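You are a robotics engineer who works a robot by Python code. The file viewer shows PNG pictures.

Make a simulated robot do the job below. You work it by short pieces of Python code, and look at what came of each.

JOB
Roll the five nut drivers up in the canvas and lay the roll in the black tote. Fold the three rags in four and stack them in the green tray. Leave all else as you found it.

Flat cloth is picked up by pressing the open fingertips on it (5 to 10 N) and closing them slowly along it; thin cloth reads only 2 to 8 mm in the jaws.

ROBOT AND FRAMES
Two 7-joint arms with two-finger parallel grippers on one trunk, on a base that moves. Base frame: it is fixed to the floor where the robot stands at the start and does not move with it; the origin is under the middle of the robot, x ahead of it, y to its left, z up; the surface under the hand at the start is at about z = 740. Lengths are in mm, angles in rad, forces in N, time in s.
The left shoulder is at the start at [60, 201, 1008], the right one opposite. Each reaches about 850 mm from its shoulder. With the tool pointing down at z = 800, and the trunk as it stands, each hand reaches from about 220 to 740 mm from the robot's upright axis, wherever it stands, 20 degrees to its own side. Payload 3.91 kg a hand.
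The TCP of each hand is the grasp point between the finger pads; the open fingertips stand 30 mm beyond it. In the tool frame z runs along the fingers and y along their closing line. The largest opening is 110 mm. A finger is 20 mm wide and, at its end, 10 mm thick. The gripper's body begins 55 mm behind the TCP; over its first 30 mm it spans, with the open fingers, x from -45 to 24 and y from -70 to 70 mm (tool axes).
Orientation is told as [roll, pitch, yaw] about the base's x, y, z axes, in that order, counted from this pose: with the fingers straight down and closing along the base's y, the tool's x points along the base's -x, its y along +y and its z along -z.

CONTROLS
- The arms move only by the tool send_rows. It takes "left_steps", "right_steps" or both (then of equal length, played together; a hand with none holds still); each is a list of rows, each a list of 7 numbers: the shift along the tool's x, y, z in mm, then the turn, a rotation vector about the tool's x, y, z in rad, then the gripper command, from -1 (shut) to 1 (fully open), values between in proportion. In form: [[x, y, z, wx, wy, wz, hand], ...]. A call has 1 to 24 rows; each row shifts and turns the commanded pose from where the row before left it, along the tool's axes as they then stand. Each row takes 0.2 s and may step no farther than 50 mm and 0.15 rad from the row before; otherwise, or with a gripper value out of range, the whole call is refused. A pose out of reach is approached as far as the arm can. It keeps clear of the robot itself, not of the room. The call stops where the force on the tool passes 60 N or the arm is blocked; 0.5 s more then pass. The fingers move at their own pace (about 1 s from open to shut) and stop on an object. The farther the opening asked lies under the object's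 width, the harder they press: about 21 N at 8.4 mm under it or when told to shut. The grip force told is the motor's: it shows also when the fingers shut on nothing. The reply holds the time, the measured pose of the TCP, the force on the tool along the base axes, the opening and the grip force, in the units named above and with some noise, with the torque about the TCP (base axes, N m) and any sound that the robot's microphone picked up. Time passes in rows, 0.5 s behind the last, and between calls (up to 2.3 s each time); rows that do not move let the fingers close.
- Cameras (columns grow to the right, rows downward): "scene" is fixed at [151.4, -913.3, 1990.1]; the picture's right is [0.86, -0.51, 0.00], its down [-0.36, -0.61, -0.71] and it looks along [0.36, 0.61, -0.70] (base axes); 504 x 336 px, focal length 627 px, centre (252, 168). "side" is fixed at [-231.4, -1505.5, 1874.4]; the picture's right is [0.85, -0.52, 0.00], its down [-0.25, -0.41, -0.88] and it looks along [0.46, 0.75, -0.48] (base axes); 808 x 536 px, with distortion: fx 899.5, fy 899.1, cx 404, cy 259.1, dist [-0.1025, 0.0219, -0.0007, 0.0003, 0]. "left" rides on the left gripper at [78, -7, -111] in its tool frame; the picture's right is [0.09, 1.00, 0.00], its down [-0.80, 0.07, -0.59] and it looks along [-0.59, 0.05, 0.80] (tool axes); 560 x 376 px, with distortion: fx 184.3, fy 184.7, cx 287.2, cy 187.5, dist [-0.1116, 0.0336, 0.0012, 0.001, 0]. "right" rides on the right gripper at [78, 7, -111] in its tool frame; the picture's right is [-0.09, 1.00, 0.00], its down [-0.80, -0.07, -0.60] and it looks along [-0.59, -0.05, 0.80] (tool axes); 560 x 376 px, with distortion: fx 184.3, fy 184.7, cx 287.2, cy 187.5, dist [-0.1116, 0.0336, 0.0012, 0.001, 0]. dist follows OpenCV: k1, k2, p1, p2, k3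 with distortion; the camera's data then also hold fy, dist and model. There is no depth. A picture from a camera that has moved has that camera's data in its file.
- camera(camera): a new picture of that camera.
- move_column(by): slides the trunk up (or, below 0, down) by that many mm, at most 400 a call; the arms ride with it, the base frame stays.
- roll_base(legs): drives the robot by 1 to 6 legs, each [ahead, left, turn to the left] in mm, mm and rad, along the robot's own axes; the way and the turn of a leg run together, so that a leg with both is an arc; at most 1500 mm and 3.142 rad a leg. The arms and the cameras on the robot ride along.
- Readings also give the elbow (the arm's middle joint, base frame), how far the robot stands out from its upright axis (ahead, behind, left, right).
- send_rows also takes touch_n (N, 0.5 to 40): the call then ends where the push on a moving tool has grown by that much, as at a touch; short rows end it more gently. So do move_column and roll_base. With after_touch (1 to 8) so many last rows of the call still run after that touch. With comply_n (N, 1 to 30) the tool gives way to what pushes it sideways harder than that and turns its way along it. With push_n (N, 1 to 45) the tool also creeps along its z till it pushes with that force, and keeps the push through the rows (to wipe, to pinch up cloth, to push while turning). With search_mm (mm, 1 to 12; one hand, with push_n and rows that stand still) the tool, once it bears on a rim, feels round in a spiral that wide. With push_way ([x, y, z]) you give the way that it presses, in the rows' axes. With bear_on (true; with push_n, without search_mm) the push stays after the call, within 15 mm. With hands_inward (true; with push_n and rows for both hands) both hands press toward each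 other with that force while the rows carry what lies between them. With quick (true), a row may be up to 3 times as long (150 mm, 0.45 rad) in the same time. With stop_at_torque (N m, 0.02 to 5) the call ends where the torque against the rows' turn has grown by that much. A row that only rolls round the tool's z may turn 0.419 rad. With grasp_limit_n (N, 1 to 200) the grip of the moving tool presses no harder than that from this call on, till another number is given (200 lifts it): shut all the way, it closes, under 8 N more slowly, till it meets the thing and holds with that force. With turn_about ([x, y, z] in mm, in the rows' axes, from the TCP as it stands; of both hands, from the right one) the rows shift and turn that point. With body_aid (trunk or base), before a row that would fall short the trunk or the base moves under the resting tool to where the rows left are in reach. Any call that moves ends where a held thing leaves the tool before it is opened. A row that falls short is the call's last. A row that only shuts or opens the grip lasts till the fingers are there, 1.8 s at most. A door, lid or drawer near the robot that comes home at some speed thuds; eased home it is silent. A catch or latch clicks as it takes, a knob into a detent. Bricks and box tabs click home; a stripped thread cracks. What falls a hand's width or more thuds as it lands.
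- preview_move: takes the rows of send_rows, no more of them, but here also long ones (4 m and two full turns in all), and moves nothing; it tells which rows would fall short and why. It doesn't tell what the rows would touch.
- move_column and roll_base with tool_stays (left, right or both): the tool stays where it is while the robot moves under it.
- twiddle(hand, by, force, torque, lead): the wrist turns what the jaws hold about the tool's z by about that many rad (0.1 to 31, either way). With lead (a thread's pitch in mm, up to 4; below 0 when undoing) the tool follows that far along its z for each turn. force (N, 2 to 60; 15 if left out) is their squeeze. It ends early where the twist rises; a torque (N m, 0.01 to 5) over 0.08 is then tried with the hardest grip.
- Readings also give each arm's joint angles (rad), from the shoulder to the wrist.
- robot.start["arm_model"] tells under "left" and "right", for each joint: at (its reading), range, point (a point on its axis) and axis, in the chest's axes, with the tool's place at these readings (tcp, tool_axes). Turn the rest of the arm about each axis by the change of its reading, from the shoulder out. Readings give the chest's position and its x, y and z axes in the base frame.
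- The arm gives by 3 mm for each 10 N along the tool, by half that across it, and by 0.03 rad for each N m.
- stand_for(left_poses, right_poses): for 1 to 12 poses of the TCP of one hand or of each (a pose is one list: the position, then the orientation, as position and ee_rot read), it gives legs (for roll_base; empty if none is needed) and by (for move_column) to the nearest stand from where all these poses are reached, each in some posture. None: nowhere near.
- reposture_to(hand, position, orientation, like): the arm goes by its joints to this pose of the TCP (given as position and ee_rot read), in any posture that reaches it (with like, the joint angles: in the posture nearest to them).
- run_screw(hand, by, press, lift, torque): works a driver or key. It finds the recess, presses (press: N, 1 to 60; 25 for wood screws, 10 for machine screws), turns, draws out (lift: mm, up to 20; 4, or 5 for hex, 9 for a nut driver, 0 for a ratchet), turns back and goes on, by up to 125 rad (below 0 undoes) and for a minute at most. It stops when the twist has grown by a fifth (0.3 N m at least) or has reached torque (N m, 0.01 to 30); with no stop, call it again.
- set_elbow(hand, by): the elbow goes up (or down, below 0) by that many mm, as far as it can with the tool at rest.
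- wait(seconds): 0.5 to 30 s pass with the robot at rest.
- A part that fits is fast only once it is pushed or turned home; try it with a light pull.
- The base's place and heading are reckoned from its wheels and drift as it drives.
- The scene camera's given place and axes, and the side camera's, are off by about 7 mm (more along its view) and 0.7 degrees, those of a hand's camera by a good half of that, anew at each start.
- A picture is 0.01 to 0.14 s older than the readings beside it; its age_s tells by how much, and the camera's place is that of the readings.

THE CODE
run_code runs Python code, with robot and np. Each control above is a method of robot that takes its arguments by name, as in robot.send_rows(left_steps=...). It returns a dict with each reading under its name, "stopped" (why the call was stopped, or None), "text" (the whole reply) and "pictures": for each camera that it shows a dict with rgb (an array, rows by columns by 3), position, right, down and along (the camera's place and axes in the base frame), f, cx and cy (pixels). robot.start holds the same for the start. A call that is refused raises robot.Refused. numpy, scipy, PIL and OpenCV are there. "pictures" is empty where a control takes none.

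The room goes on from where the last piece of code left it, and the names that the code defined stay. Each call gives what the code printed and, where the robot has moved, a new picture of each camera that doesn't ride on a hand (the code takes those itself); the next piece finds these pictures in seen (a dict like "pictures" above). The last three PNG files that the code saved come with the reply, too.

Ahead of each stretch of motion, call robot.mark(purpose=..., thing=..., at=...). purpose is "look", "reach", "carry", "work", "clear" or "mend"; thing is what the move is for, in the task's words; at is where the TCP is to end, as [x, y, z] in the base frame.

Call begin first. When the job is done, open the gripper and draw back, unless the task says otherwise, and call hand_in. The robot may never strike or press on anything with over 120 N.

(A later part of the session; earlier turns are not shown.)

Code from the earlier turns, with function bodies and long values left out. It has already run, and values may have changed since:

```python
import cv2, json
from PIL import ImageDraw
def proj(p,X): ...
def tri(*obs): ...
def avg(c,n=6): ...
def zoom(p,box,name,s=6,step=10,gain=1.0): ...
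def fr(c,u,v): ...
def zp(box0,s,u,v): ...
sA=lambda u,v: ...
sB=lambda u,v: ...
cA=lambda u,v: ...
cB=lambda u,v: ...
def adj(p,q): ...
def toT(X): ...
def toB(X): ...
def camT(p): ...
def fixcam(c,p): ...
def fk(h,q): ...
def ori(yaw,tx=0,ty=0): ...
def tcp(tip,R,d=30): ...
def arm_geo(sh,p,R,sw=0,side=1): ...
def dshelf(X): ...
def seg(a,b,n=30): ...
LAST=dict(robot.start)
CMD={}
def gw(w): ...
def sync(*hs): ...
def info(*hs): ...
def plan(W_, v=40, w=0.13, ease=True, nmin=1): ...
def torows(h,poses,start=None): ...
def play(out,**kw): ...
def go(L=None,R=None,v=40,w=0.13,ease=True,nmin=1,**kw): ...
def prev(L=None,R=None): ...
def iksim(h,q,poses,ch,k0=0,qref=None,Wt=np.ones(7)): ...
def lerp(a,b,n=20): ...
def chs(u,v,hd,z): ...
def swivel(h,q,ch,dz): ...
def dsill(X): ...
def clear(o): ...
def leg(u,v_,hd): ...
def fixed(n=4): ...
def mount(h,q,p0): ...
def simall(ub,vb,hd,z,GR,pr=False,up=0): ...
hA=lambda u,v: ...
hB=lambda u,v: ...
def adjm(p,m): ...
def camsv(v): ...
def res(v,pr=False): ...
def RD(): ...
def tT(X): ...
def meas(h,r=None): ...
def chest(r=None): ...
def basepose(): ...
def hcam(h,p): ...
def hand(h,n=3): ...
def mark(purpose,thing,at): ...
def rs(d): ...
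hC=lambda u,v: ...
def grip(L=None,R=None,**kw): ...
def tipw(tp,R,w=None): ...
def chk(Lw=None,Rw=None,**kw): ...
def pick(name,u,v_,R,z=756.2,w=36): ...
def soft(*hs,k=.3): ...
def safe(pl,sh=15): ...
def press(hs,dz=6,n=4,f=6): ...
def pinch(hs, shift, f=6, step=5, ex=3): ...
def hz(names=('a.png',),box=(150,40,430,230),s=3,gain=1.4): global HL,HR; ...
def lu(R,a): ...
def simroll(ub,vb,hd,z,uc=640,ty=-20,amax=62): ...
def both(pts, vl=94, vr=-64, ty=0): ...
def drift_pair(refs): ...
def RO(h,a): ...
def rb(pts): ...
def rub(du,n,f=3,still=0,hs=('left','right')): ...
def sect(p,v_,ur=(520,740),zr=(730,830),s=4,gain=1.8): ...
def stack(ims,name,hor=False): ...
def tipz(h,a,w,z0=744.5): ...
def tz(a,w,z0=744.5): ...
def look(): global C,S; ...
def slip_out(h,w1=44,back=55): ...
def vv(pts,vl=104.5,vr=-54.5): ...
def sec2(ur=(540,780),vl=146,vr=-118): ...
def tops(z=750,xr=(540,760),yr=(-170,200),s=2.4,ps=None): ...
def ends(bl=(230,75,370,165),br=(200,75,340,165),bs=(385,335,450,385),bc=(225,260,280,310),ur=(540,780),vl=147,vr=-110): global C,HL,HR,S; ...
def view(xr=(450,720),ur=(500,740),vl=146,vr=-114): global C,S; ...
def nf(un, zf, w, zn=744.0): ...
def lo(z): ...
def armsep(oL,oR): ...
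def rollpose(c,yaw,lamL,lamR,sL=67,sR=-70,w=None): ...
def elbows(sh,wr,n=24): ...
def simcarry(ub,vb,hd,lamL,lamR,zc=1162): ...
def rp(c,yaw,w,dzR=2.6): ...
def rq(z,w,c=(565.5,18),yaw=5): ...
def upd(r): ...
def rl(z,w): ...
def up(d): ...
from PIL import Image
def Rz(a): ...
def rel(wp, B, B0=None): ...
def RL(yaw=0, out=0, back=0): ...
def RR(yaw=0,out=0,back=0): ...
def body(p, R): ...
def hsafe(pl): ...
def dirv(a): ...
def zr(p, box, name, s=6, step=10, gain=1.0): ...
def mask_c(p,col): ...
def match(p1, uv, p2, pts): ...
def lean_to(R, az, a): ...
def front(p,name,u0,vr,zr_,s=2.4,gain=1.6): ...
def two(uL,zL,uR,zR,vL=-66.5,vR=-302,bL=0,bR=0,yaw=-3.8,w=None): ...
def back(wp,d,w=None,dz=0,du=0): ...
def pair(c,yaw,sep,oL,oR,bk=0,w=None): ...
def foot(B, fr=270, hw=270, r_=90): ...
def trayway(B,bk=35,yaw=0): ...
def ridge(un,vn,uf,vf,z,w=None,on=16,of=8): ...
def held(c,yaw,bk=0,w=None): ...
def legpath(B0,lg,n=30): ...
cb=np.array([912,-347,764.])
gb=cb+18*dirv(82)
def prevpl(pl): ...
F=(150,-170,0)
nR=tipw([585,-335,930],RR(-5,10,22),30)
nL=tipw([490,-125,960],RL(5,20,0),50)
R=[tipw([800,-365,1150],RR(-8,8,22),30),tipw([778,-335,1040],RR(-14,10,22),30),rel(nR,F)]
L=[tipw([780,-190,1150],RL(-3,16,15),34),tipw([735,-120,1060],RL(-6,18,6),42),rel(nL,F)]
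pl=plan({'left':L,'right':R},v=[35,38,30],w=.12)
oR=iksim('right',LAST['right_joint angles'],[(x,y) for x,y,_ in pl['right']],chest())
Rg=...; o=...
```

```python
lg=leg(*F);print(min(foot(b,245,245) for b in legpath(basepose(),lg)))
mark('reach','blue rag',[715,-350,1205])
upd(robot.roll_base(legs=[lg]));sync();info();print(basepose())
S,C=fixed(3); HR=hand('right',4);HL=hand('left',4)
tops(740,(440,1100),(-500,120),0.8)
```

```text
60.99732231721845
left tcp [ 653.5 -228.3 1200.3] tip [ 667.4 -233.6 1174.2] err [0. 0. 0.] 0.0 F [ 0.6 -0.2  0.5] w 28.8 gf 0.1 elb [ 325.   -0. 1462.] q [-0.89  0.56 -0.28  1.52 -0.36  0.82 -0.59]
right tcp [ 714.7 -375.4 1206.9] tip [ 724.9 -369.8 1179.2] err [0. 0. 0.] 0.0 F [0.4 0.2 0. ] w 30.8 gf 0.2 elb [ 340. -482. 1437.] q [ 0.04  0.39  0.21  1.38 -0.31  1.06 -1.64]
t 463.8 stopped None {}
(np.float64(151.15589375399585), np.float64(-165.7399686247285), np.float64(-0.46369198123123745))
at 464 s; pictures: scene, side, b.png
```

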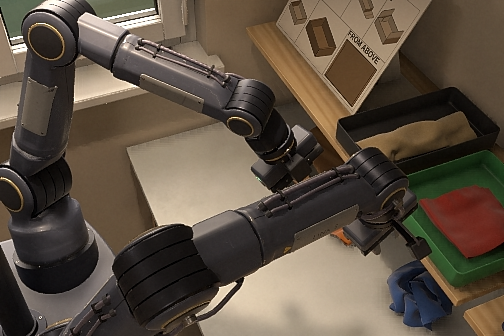

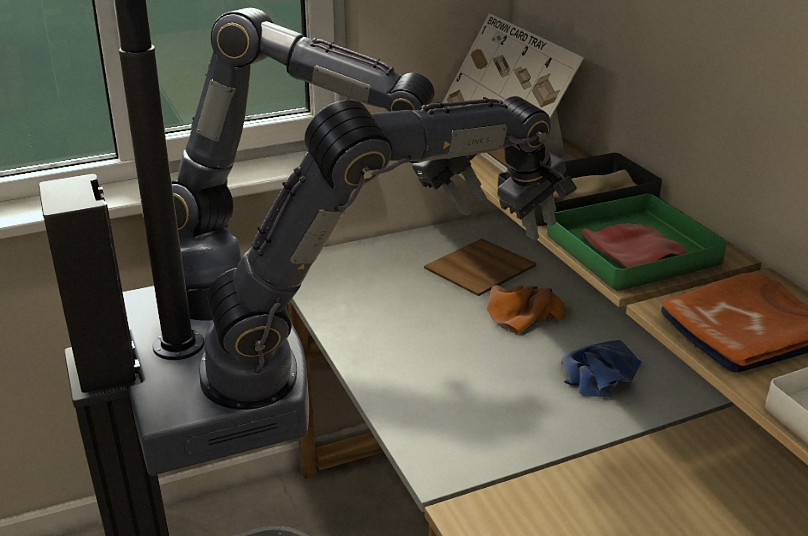

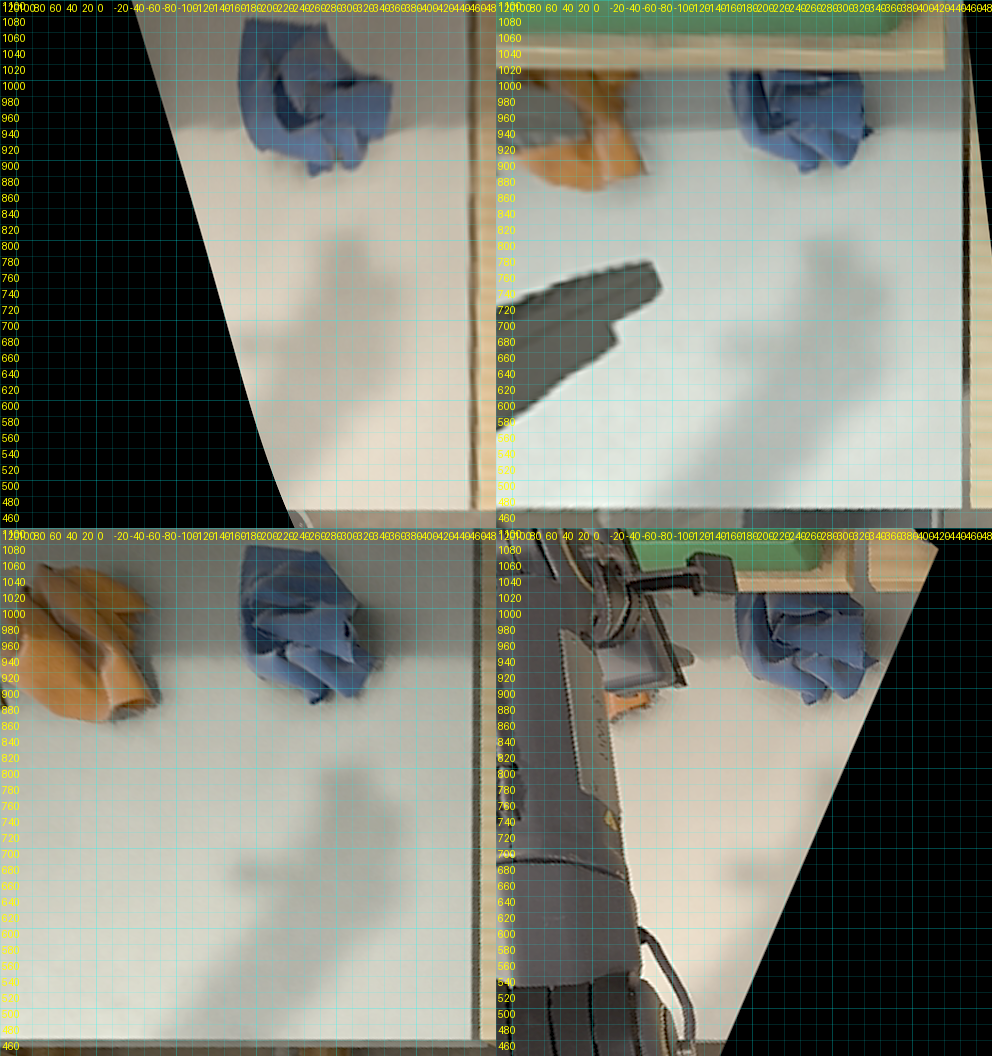

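```python
Rg=RR(-4,4,50)
R=[tipw([725,-350,1020],RR(0,8,28),30),tipw([770,-335,880],RR(-2,6,42),30),tipw(gb-70*Rg[:,2]+[0,0,8],Rg,30)]
L=[tipw([660,-185,1060],RL(18,22,15),36),tipw([675,-150,950],RL(28,32,6),44),tipw([700,-140,880],RL(36,40,0),50)]
pl=plan({'left':L,'right':R},v=[40,38,25],w=.12);hsafe(pl);safe(pl);r=prevpl(pl)
print(armsep(*[iksim(h,LAST[h+'_joint angles'],[(x,y) for x,y,_ in pl[h]],chest()) for h in pl]))
assert 'every row' in r['text']
mark('reach','blue rag',tcp(gb+25*Rg[:,2],Rg))
play(pl);info()
S,C=fixed(3); HR=hand('right',6);HL=hand('left',6)
stack([HL['rgb'],HR['rgb']],'a.png',True)
```

```text
left hand to shelf+bins 109.0 lowest body z 909.0 max v 49.0
right hand to shelf+bins 60.0 lowest body z 817.0 max v -277.0
hand-hand 96.0
left 14 {'shelf': 185, 'elbv': 144, 'sill': 367, 'err': 0, 'elb': [493.0, 144.0, 1299.0], 'q': [0.19, 1.0, 0.3, 1.78, -0.03, 0.0, -1.05]}
right 14 {'shelf': 133, 'elbv': -270, 'sill': 688, 'err': 0, 'elb': [523.0, -270.0, 1229.0], 'q': [-0.38, 1.44, -0.7, 1.38, -0.21, -0.4, -0.92]}
every row is in reach
214.16098808183492
left tcp [ 688.5 -125.5  902.7] tip [ 699.9 -141.2  879.8] err [-0.2 -1.1 -0.3] 0.2 F [0. 0. 1.] w 49.7 gf 0.0 elb [ 491.  145. 1300.] q [ 0.19  1.    0.31  1.79 -0.08 -0.01 -1.  ]
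right tcp [ 838.2 -332.   836.4] tip [ 861.1 -331.4  817.1] err [ 0.4 -1.2  0.3] 0.3 F [0.1 0.3 0.1] w 30.8 gf 0.2 elb [ 525. -283. 1236.] q [-0.35  1.41 -0.65  1.39 -0.19 -0.4  -1.01]
t 467.9 stopped None {}
at 468 s; pictures: scene, side, a.png
```

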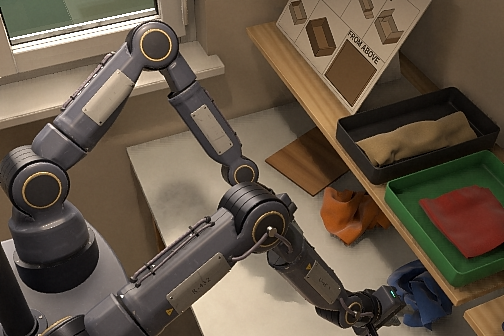

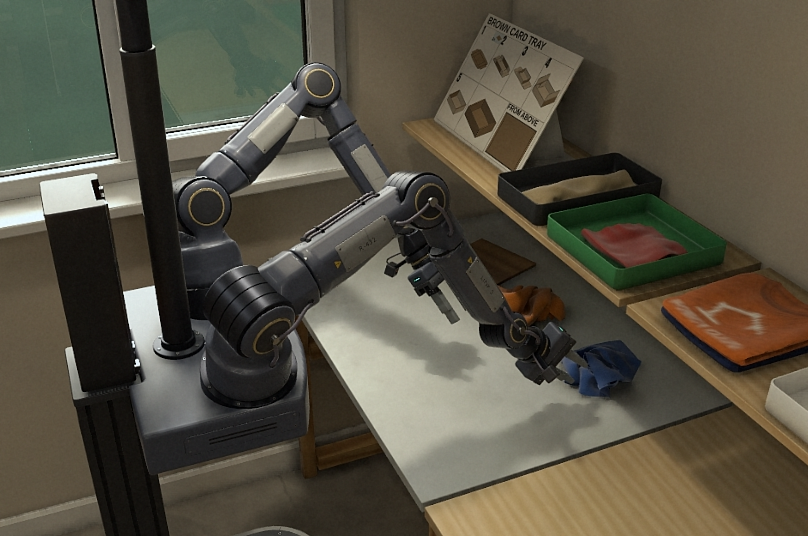

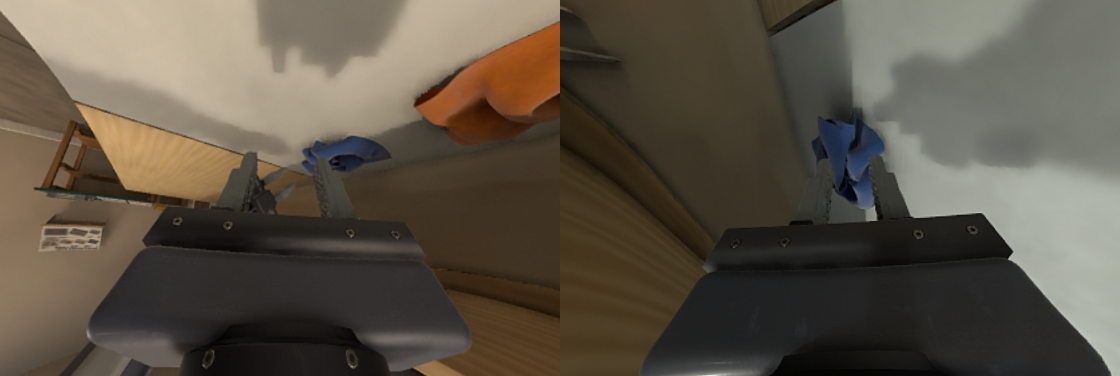

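```python
def vcam(p,X,span=200,n=600,gain=2.0):
    # upright pinhole view of the point X, span mm wide there
    X=np.array(X,float);a=X-p['position'];d=np.linalg.norm(a);a/=d
    r_=np.cross(a,[0,0,1]) if abs(a[2])<.97 else np.cross(a,[1,0,0]);r_/=np.linalg.norm(r_);dn=np.cross(a,r_);f=n*d/span
    y,x=np.mgrid[0:n,0:n];P_=p['position']+1000*(a+np.outer((x.ravel()-n/2)/f,r_)+np.outer((y.ravel()-n/2)/f,dn))
    uv=proj(p,P_).astype(np.float32);im=cv2.remap(p['rgb'],uv[:,0].reshape(n,n),uv[:,1].reshape(n,n),cv2.INTER_CUBIC)
    return dict(position=p['position'],right=r_,down=dn,along=a,f=f,fy=f,cx=n/2,cy=n/2,dist=np.zeros(5),rgb=(255*(im/255.)**(1/gain)).astype(np.uint8))
def views(X,span=200,ps=None,n=560,gain=2.0,name='a.png',pts=()):
    global V
    V=[vcam(p,X,span,n,gain) for p in (ps or (HL,HR,S,C))];I=Image.new('RGB',(2*n,(len(V)+1)//2*n))
    for i,q in enumerate(V):
        J=Image.fromarray(q['rgb']);d=ImageDraw.Draw(J,'RGBA')
        for k in range(0,n,50):
            d.line([(k,0),(k,n)],fill=(0,255,255,35));d.line([(0,k),(n,k)],fill=(0,255,255,35));d.text((k+2,1),str(k),fill=(255,255,0,255));d.text((1,k+1),str(k),fill=(255,255,0,255))
        for x in pts:
            a=proj(q,x)[0];d.ellipse([a[0]-3,a[1]-3,a[0]+3,a[1]+3],outline=(255,0,0,255))
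        I.paste(J,(i%2*n,i//2*n))
    I.save(name)
views([930,-320,765],180,pts=[cb])
```

```text
at 468 s; pictures: a.png
```

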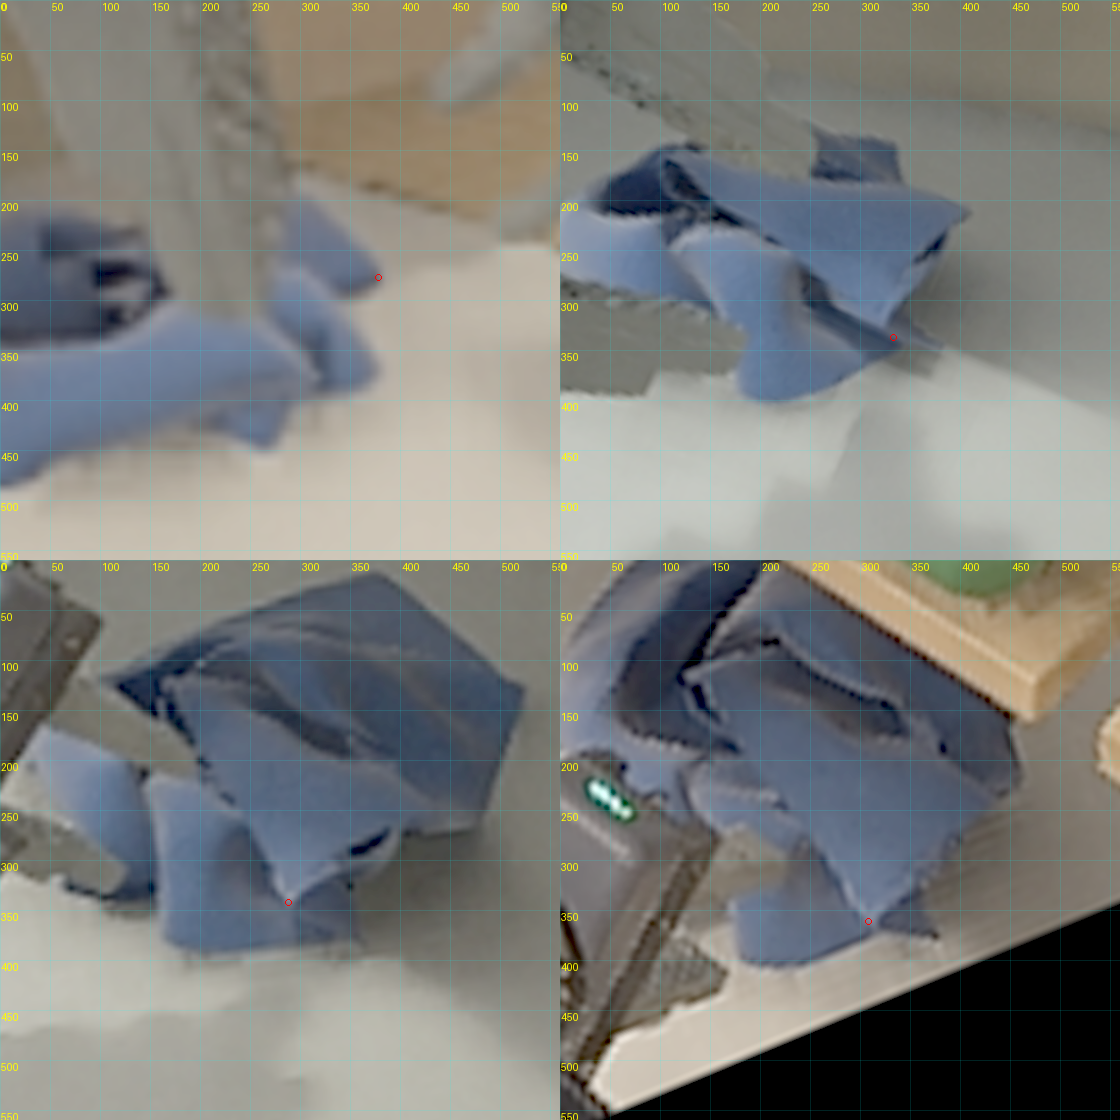

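```python
X,e=tri((V[1],(325,325)),(V[0],(380,275)),(V[2],(288,338)));print(X,e)
print(tri((V[1],(285,292)),(V[2],(268,298))),tri((V[1],(410,212)),(V[2],(425,255))))
goal=np.array([X[0]+21,X[1]+17,762.5])
mark('reach','blue rag',tcp(goal,Rg))
go(R=[tipw(goal-38*Rg[:,2]+[0,0,-2],Rg,26),tipw(goal,Rg,26)],v=[16,10]);info('right')
S,C=fixed(2); HR=hand('right',4);HL=hand('left',4)
views([925,-330,765],130)
```

```text
[ 911.6 -345.6  766.1] [2.1, 1.3, 1.3]
(array([ 919.1, -327.6,  768.3]), [1.0, 1.0]) (array([ 964.6, -350.8,  778.9]), [1.8, 1.8])
right tcp [ 910.6 -330.   782. ] tip [ 933.6 -329.5  762.7] err [ 1.  -0.9  0.3] 0.2 F [-0.1  0.4  0.1] w 25.7 gf 0.1 elb [ 544. -312. 1148.] q [-0.17  1.62 -0.59  0.89 -0.25 -0.18 -0.99]
t 470.4 stopped None {}
at 470 s; pictures: scene, side, a.png
```

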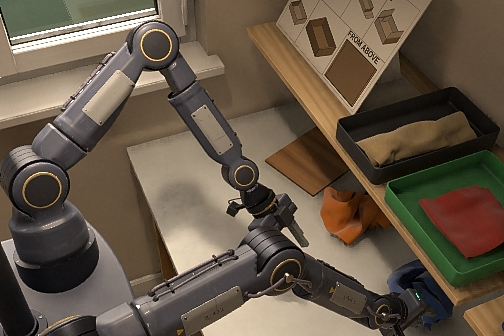

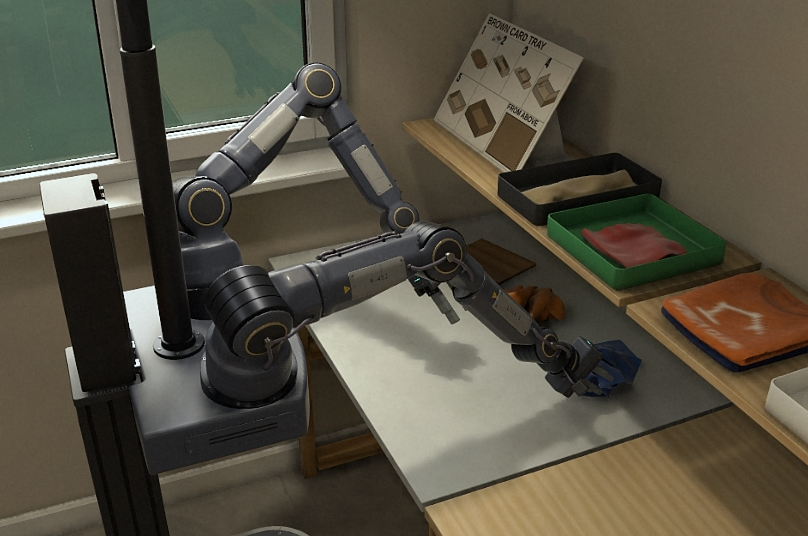

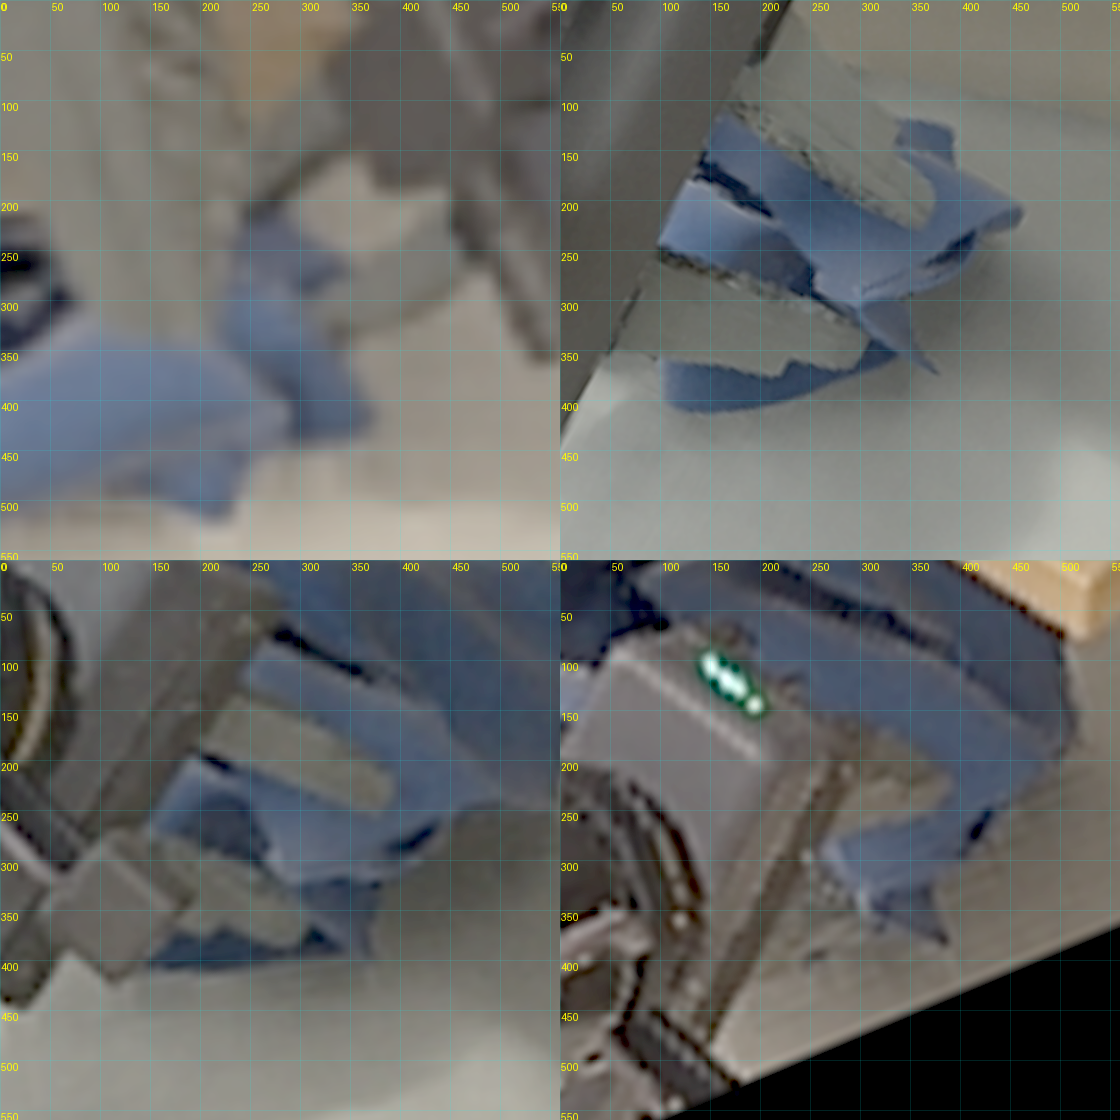

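```python
mark('work','blue rag',CMD['right'][0])
grip(R=0);info('right')
assert LAST['right_width']>1.2
R=[tipw([880,-328,815],Rg),tipw([760,-320,920],RR(-2,8,35)),tipw([655,-305,1100],RR(0,10,15)),tipw([600,-290,1290],RR(0,8,0))]
L=[tipw([680,-125,895],RL(33,43,0),50),tipw([630,-100,940],RL(24,55,0),50),tipw([585,-100,1000],RL(15,72,0),50),tipw([565,-110,1045],RL(10,85,0),50)]
pl=plan({'left':L,'right':R},v=[20,30,32,32],w=.12);hsafe(pl);safe(pl);r=prevpl(pl)
assert 'every row' in r['text']
mark('carry','blue rag',R[-1][0])
play(pl);info()
S,C=fixed(2); HR=hand('right',2);HL=hand('left',2)
views([600,-290,1110],420)
```

```text
right tcp [ 910.  -330.4  781.7] tip [ 933.  -329.8  762.4] err [ 0.4 -1.3 -0. ] 0.3 F [-0.   0.2  0.1] w 3.3 gf 21.6 elb [ 544. -314. 1149.] q [-0.17  1.62 -0.58  0.89 -0.26 -0.18 -0.99]
t 471.6 stopped None {}
left hand to shelf+bins 117.0 lowest body z 909.0 max v 147.0
right hand to shelf+bins 63.0 lowest body z 768.0 max v -257.0
hand-hand 120.0
left 23 {'shelf': 187, 'elbv': 354, 'sill': 72, 'err': 0, 'elb': [316.0, 351.0, 1089.0], 'q': [1.27, 1.4, 1.29, 2.07, -0.27, 0.56, -1.58]}
right 23 {'shelf': 108, 'elbv': -286, 'sill': 700, 'err': 0, 'elb': [322.0, -447.0, 1455.0], 'q': [-0.3, 0.35, 0.18, 1.16, -0.25, 1.73, -1.13]}
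every row is in reach
left tcp [ 560.2  -81.1 1047.9] tip [ 565.3 -110.5 1045.3] err [ 0.4 -0.5  0.3] 0.2 F [-0.2 -0.5  0.5] w 49.7 gf 0.0 elb [ 316.  350. 1095.] q [ 1.26  1.39  1.28  2.07 -0.25  0.56 -1.6 ]
right tcp [ 600.1 -293.6 1320. ] tip [ 600.1 -289.5 1290.3] err [0.1 0.6 0.3] 0.1 F [ 0.1  0.  -0.5] w 3.3 gf 21.2 elb [ 318. -448. 1457.] q [-0.31  0.34  0.17  1.17 -0.25  1.73 -1.13]
t 476.8 stopped None {}
at 477 s; pictures: scene, side, a.png
```

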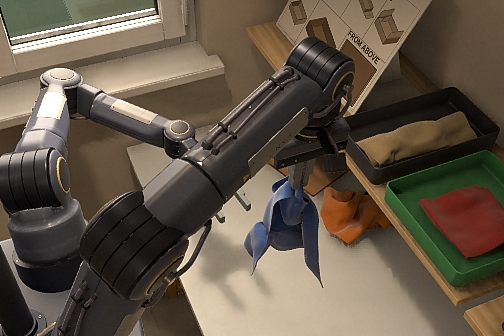

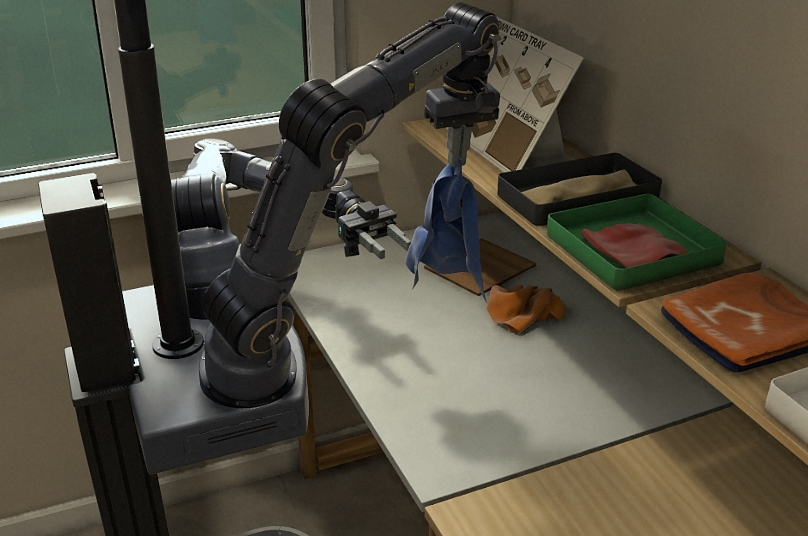

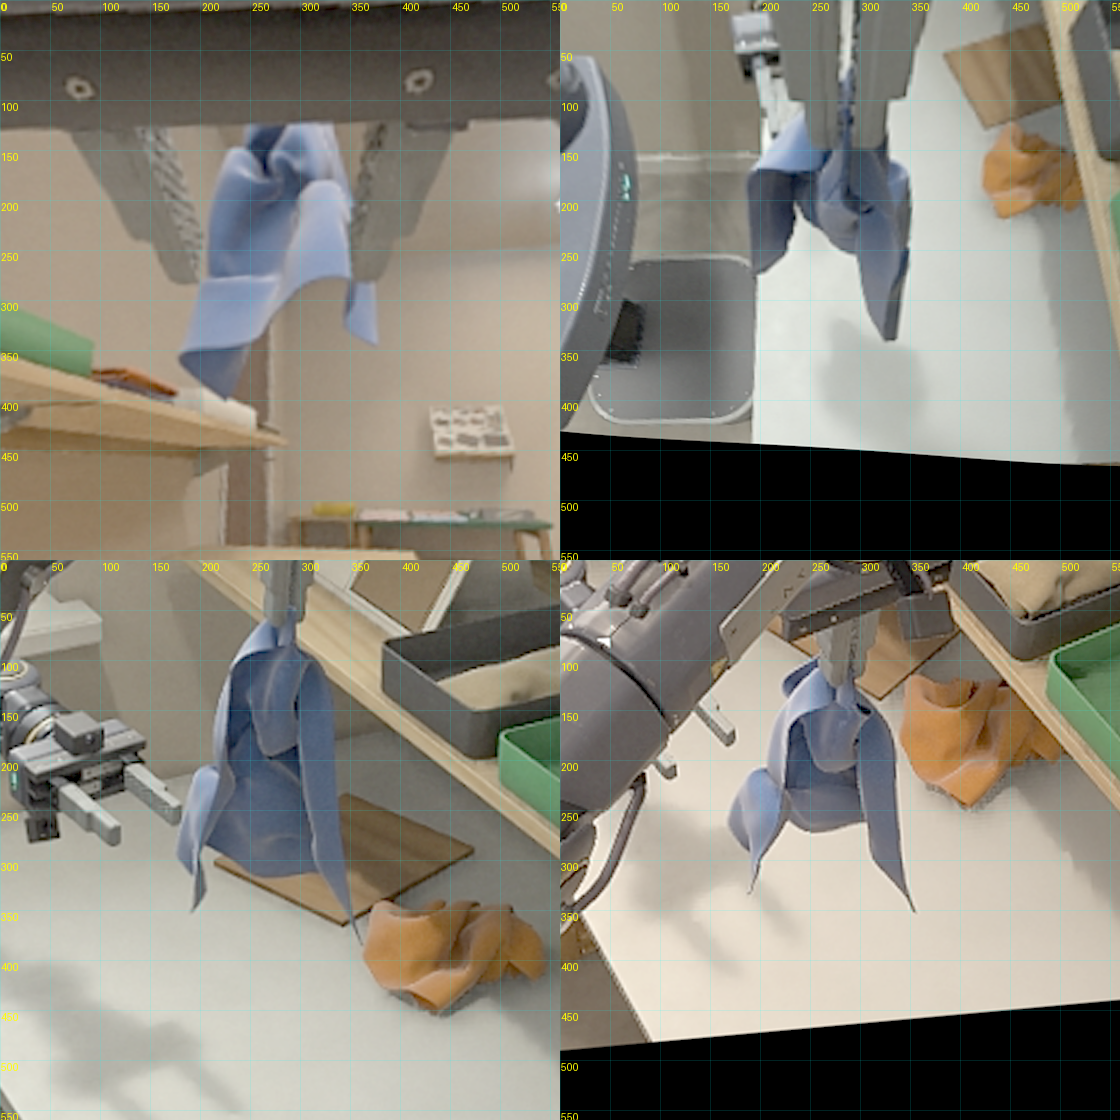

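```python
S,C=fixed(4); HR=hand('right',4);HL=hand('left',5)
views([595,-290,1100],260)
```

```text
at 478 s; pictures: a.png
```

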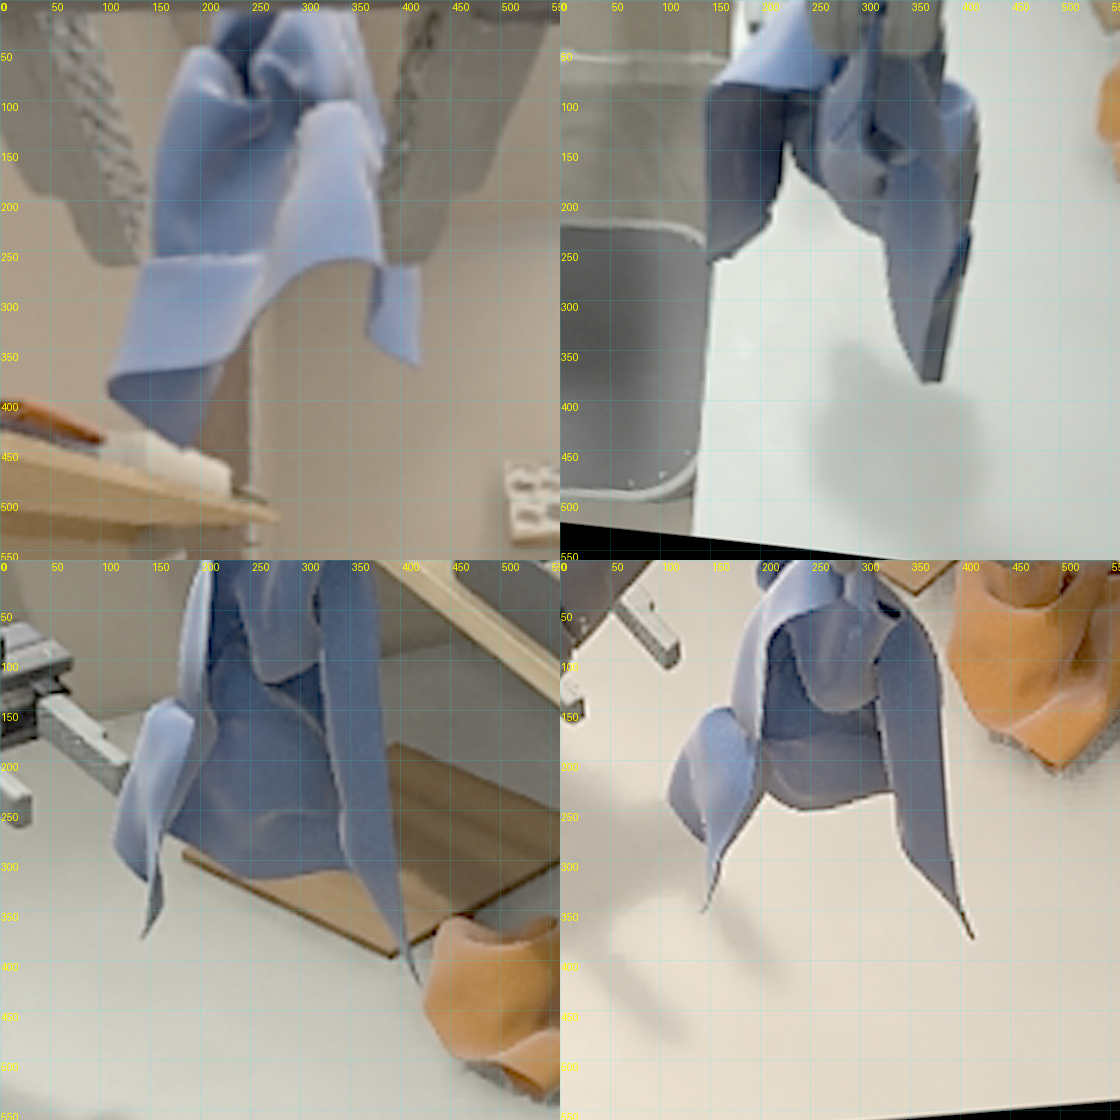

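```python
print('near',tri((V[0],(418,365)),(V[1],(150,260)),(V[2],(142,378)),(V[3],(143,352))))
print('far',tri((V[1],(375,382)),(V[2],(420,425)),(V[3],(413,378))))
print('far rim',tri((V[0],(108,383)),(V[1],(408,228))),tri((V[0],(108,383)),(V[2],(398,335))))
print('far side edge',tri((V[2],(345,290)),(V[3],(343,288))),tri((V[2],(325,150)),(V[3],(318,140))))
print('near rim',tri((V[0],(366,332)),(V[2],(162,350)),(V[3],(160,318))),tri((V[0],(345,257)),(V[2],(116,282)),(V[3],(108,228))))
Xf=tri((V[1],(375,382)),(V[2],(420,425)),(V[3],(413,378)))[0];print(proj(V[0],Xf))
```

```text
near (array([ 531.5, -267.4, 1053.4]), [3.6, 6.9, 2.5, 2.6])
far (array([ 649.6, -325.2, 1025.4]), [1.7, 1.6, 0.6])
far rim (array([ 660.9, -244.5, 1046.1]), [4.7, 4.7]) (array([ 667.3, -274.9, 1047.7]), [3.7, 3.7])
far side edge (array([ 620.2, -305.9, 1096.2]), [0.5, 0.5]) (array([ 634.7, -256.4, 1143.1]), [0.9, 0.9])
near rim (array([ 550.7, -254.8, 1059.1]), [4.6, 3.1, 2.2]) (array([ 552.2, -198.2, 1067.4]), [6.0, 3.2, 3.5])
[[182.57629969 455.88201811]]
at 478 s; pictures: none, as the robot has not moved
```

```python
R=[tipw([600+20*s_,-290+20*s_,1290],lean_to(RR(-149*s_,0),-90-50*s_,8)) for s_ in (1/3,2/3,1)]
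L=[tipw([560,-113,1044],RL(10,86),46),tipw([552,-135,1043],RL(10,89),42),tipw([543,-182,1042],RL(10,92),36)]
pl=plan({'left':L,'right':R},v=30,w=.125);hsafe(pl);safe(pl);r=prevpl(pl)
assert 'every row' in r['text']
mark('reach','blue rag',L[-1][0])
play(pl);info()
S,C=fixed(2); HR=hand('right',2);HL=hand('left',2)
views([590,-270,1090],280)
```

```text
left hand to shelf+bins 214.0 lowest body z 936.0 max v 135.0
right hand to shelf+bins 251.0 lowest body z 1364.0 max v -183.0
hand-hand 267.0
left 22 {'shelf': 272, 'elbv': 351, 'sill': 60, 'err': 0, 'elb': [350.0, 322.0, 1034.0], 'q': [1.16, 1.59, 1.19, 2.15, -0.3, 0.34, -1.67]}
right 22 {'shelf': 477, 'elbv': -408, 'sill': 781, 'err': 0, 'elb': [311.0, -408.0, 1467.0], 'q': [-0.64, 0.38, -0.23, 1.17, -0.2, 1.62, 1.42]}
every row is in reach
left tcp [ 538.  -153.  1041.2] tip [ 543.1 -182.5 1042.1] err [ 0.2 -0.5  0.2] 0.3 F [-0.1 -0.4  0.7] w 36.7 gf 0.1 elb [ 350.  321. 1036.] q [ 1.16  1.58  1.19  2.15 -0.3   0.33 -1.66]
right tcp [ 616.9 -272.8 1319.5] tip [ 620.1 -270.2 1289.8] err [ 0.1 -0.1 -0.2] 0.3 F [ 0.   0.  -0.1] w 3.3 gf 21.2 elb [ 308. -408. 1467.] q [-0.66  0.37 -0.26  1.17 -0.19  1.62  1.42]
t 483.3 stopped None {}
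at 484 s; pictures: scene, side, a.png
```

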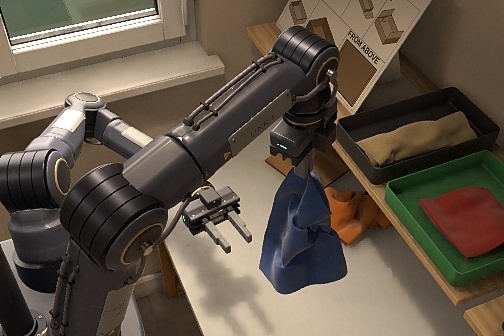

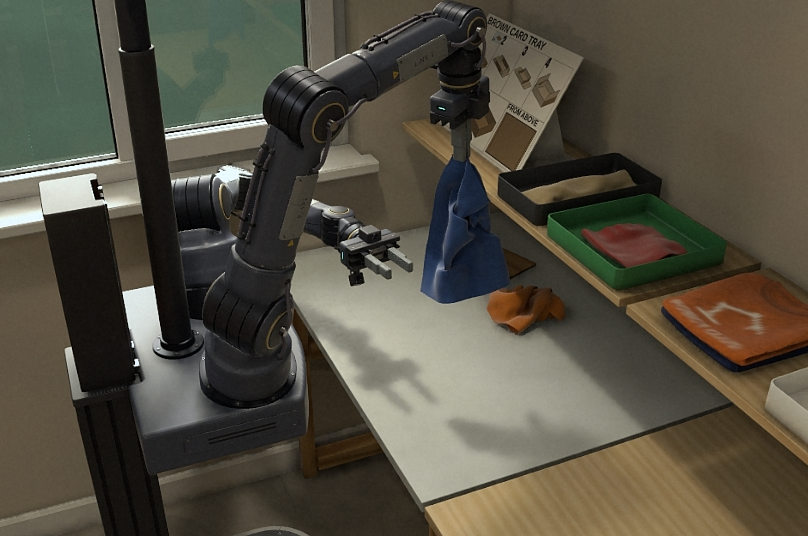

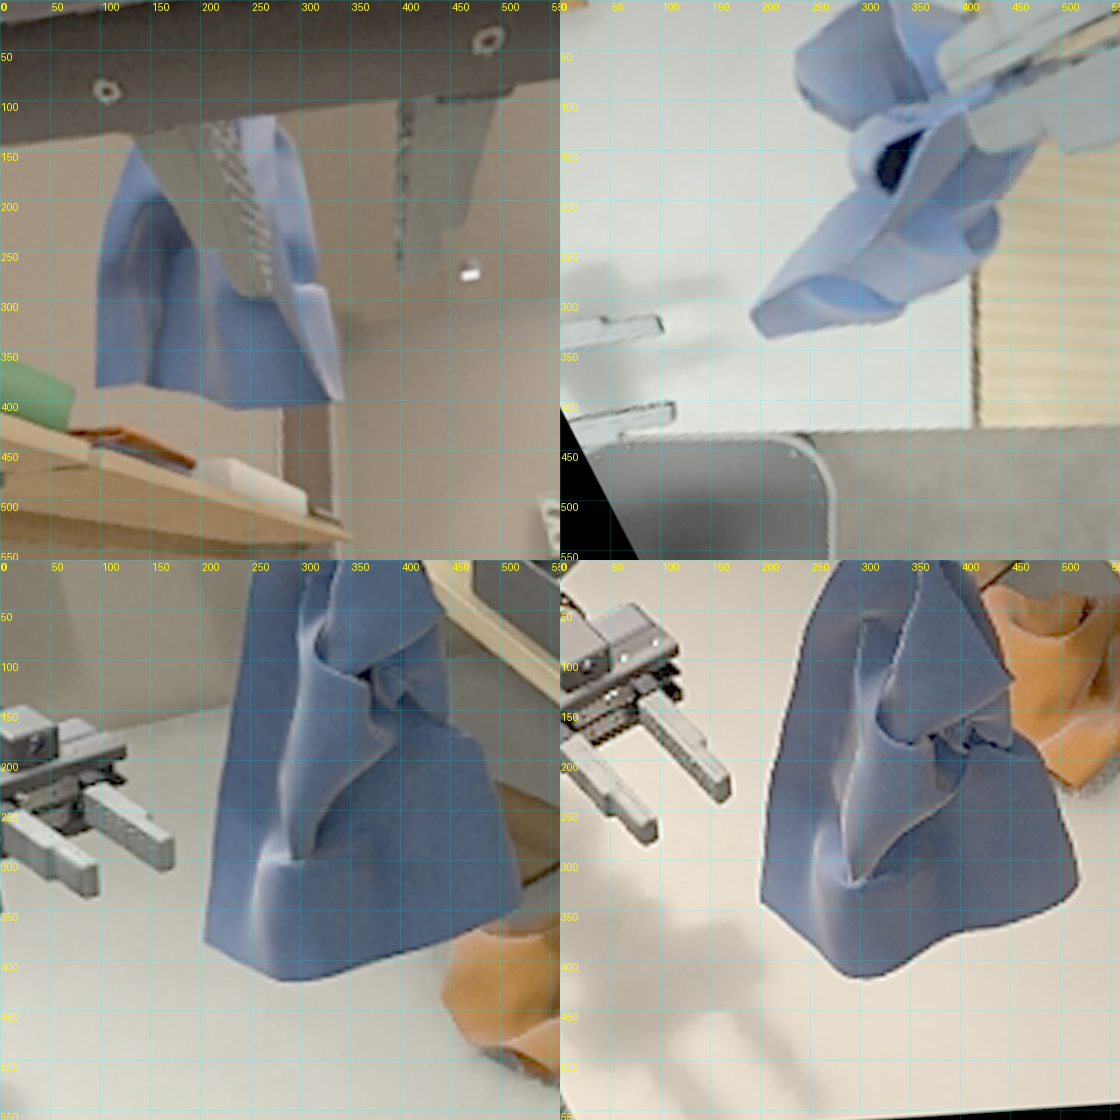

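```python
K,e=tri((V[0],(343,400)),(V[2],(204,381)),(V[3],(201,342)));print(K,e,proj(V[1],K))
eS=[(204,381),(214,290),(232,150),(248,20)]
for uv in ((322,372),(300,328),(283,280)):print('side',match(V[0],uv,V[2],eS))
print('rim',tri((V[2],(255,410)),(V[3],(255,388))),tri((V[2],(230,396)),(V[3],(228,363))))
```

```text
[ 558.3 -241.8 1021. ] [4.0, 3.3, 1.1] [[213.21329214 340.42636   ]]
side (array([ 562.3, -239.3, 1027.9]), [0.6, 0.6])
side (array([ 568.5, -231.2, 1043.7]), [0.6, 0.6])
side (array([ 573.7, -225.8, 1063.5]), [0.3, 0.3])
rim (array([ 568.7, -283.8, 1027.1]), [0.4, 0.4]) (array([ 564.8, -261.6, 1024.3]), [0.9, 0.9])
at 484 s; pictures: none, as the robot has not moved
```

```python
Rk=RL(13,103);gk=np.array([569.5,-261.5,1041])
L=[tipw(gk-42*Rk[:,2]+[-1,0,0],Rk,36),tipw(gk,Rk,36)]
pl=plan({'left':L},v=[16,12],w=.08);hsafe(pl);safe(pl);r=prevpl(pl)
assert 'every row' in r['text']
mark('reach','blue rag',L[-1][0])
play(pl);info('left')
S,C=fixed(2); HR=hand('right',2);HL=hand('left',3)
views(gk,130)
```

```text
left hand to shelf+bins 210.0 lowest body z 897.0 max v 55.0
left 8 {'shelf': 283, 'elbv': 314, 'sill': 68, 'err': 0, 'elb': [383.0, 238.0, 937.0], 'q': [1.0, 1.95, 1.2, 2.0, -0.37, 0.23, -1.82]}
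every row is in reach
left tcp [ 563.  -234.  1034.2] tip [ 569.6 -262.4 1040.9] err [ 0.1 -0.9 -0.1] 0.1 F [-0.  -0.4  0.3] w 36.7 gf 0.0 elb [382. 236. 936.] q [ 1.    1.96  1.2   2.01 -0.38  0.22 -1.81]
t 486.4 stopped None {}
at 486 s; pictures: scene, side, a.png
```

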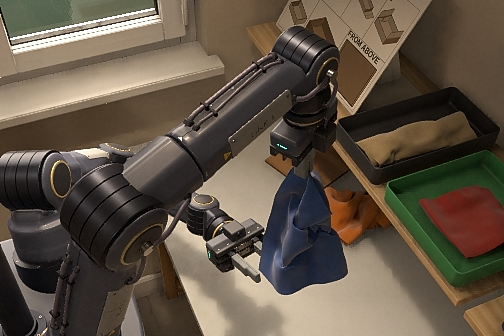

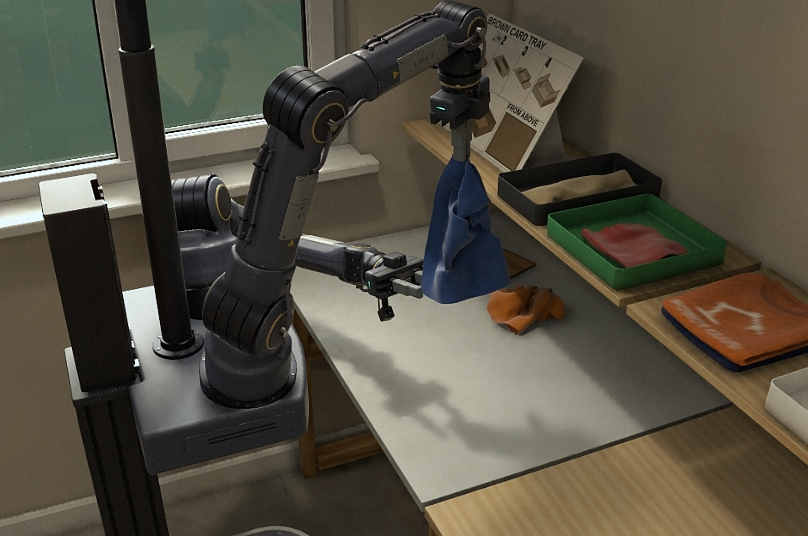

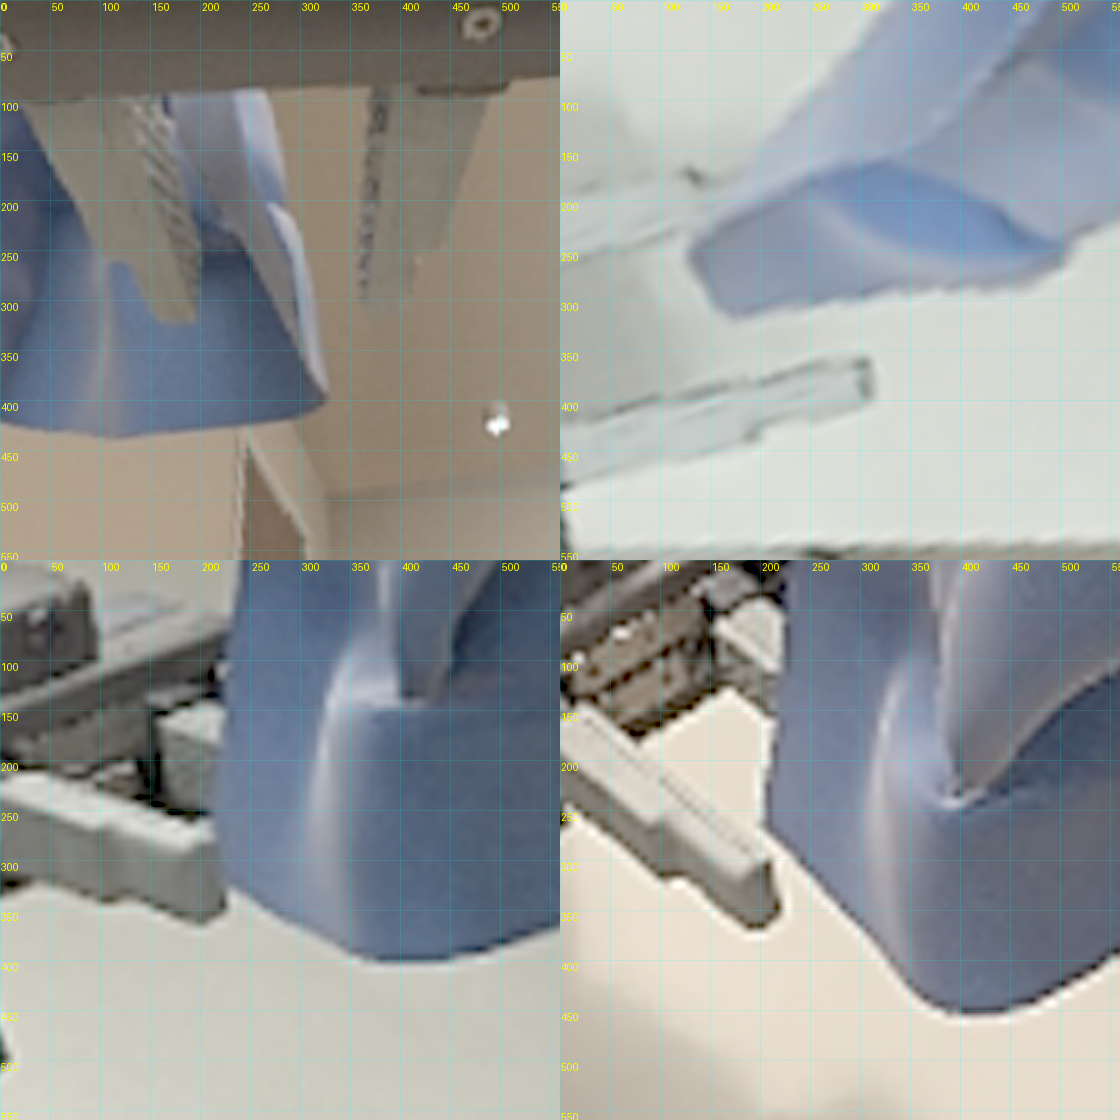

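```python
Kc=tri((V[1],(172,320)),(V[2],(222,322)),(V[3],(205,268)));p_,R_=meas('left');print(Kc,'in tool',(R_.T@(Kc[0]-p_-30*R_[:,2])).round(1))
mark('work','blue rag',CMD['left'][0])
grip(L=0);info('left')
assert LAST['left_width']>1.2
wl=[tipw([575,-170,1130],RL(5,62)),tipw([590,-125,1260],RL(0,18)),tipw([590,-125,1285],RL(0,10)),tipw([590,-135,1300],RL(0,4)),tipw([590,-140,1300],RL(0,0,8))]
wr=[tipw([615,-280,1278],lean_to(RR(-115,0),-120,8),0),tipw([605,-300,1265],lean_to(RR(-65,0),-100,12),0),tipw([603,-320,1268],lean_to(RR(-45,0),-95,18),35),tipw([590,-370,1190],lean_to(RR(-15,0),-92,50),50),tipw([585,-320,1060],RR(0,85),50)]
pl=plan({'left':wl,'right':wr},v=[30,32,8,32,32],w=.14);hsafe(pl);safe(pl);r=prevpl(pl)
print([round(np.linalg.norm(a[0]+30*a[1][:,2]-b[0]-30*b[1][:,2])) for a,b in zip(pl['left'],pl['right'])])
```

```text
(array([ 562. , -238.2, 1019.6]), [2.2, 3.2, 1.4]) in tool [ 15.1  -1.9 -29.5]
left tcp [ 562.8 -234.3 1034.6] tip [ 569.4 -262.8 1041.3] err [-0.2 -1.3  0.3] 0.1 F [ 0.2 -0.5  0.5] w 2.0 gf 20.4 elb [382. 236. 936.] q [ 1.    1.95  1.2   2.01 -0.38  0.22 -1.81]
t 487.1 stopped None {}
left hand to shelf+bins 204.0 lowest body z 924.0 max v 67.0
right hand to shelf+bins 183.0 lowest body z 971.0 max v -186.0
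hand-hand 107.0
left 26 {'shelf': 265, 'elbv': 307, 'sill': 102, 'err': 0, 'elb': [386.0, 99.0, 1429.0], 'q': [-0.2, 0.55, 0.88, 1.15, -0.73, 1.83, -0.66]}
right 26 {'shelf': 212, 'elbv': -407, 'sill': 781, 'err': 0, 'elb': [413.0, -558.0, 1341.0], 'q': [0.5, 0.75, 0.02, 1.73, 0.92, 1.49, -2.55]}
every row is in reach
[246, 230, 217, 206, 196, 186, 175, 166, 162, 163, 168, 176, 181, 187, 194, 201, 213, 227, 242, 254, 261, 266, 272, 281, 293, 300]
at 487 s; pictures: scene, side
```

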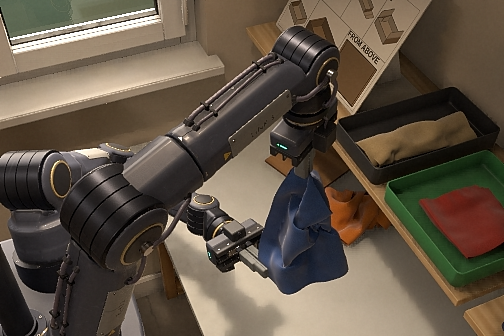

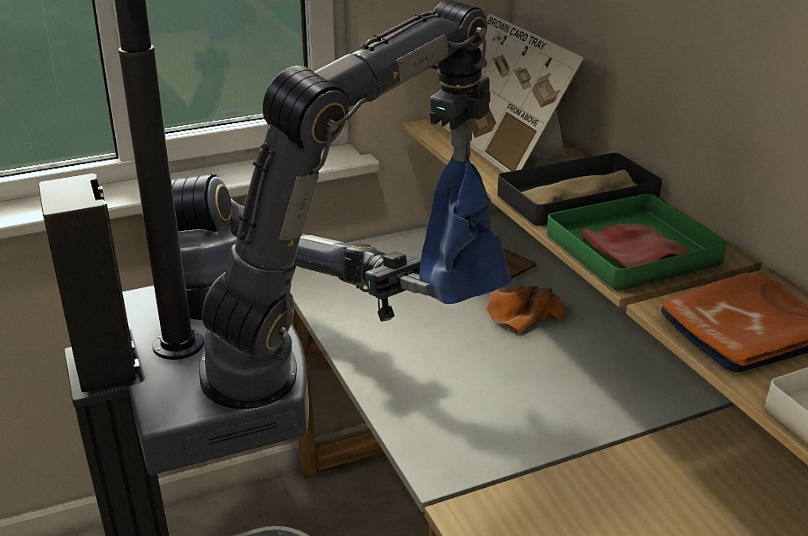

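```python
mark('carry','blue rag',wl[-1][0])
play(pl);info()
S,C=fixed(2); HR=hand('right',2);HL=hand('left',2)
views([590,-150,1110],440)
```

```text
left tcp [ 585.8 -141.2 1329.5] tip [ 589.9 -141.3 1299.8] err [-0.  -1.2 -0.2] 0.2 F [-0.2 -0.2 -0.6] w 2.0 gf 21.6 elb [ 382.   98. 1430.] q [-0.2   0.54  0.88  1.15 -0.72  1.82 -0.66]
right tcp [ 584.8 -350.2 1061.7] tip [ 584.8 -320.3 1059.1] err [-0.2 -0.3 -0.9] 0.2 F [1.  0.3 0.6] w 48.4 gf 0.1 elb [ 411. -561. 1341.] q [ 0.51  0.74  0.04  1.74  0.92  1.48 -2.55]
t 494.7 stopped None {}
at 495 s; pictures: scene, side, a.png
```

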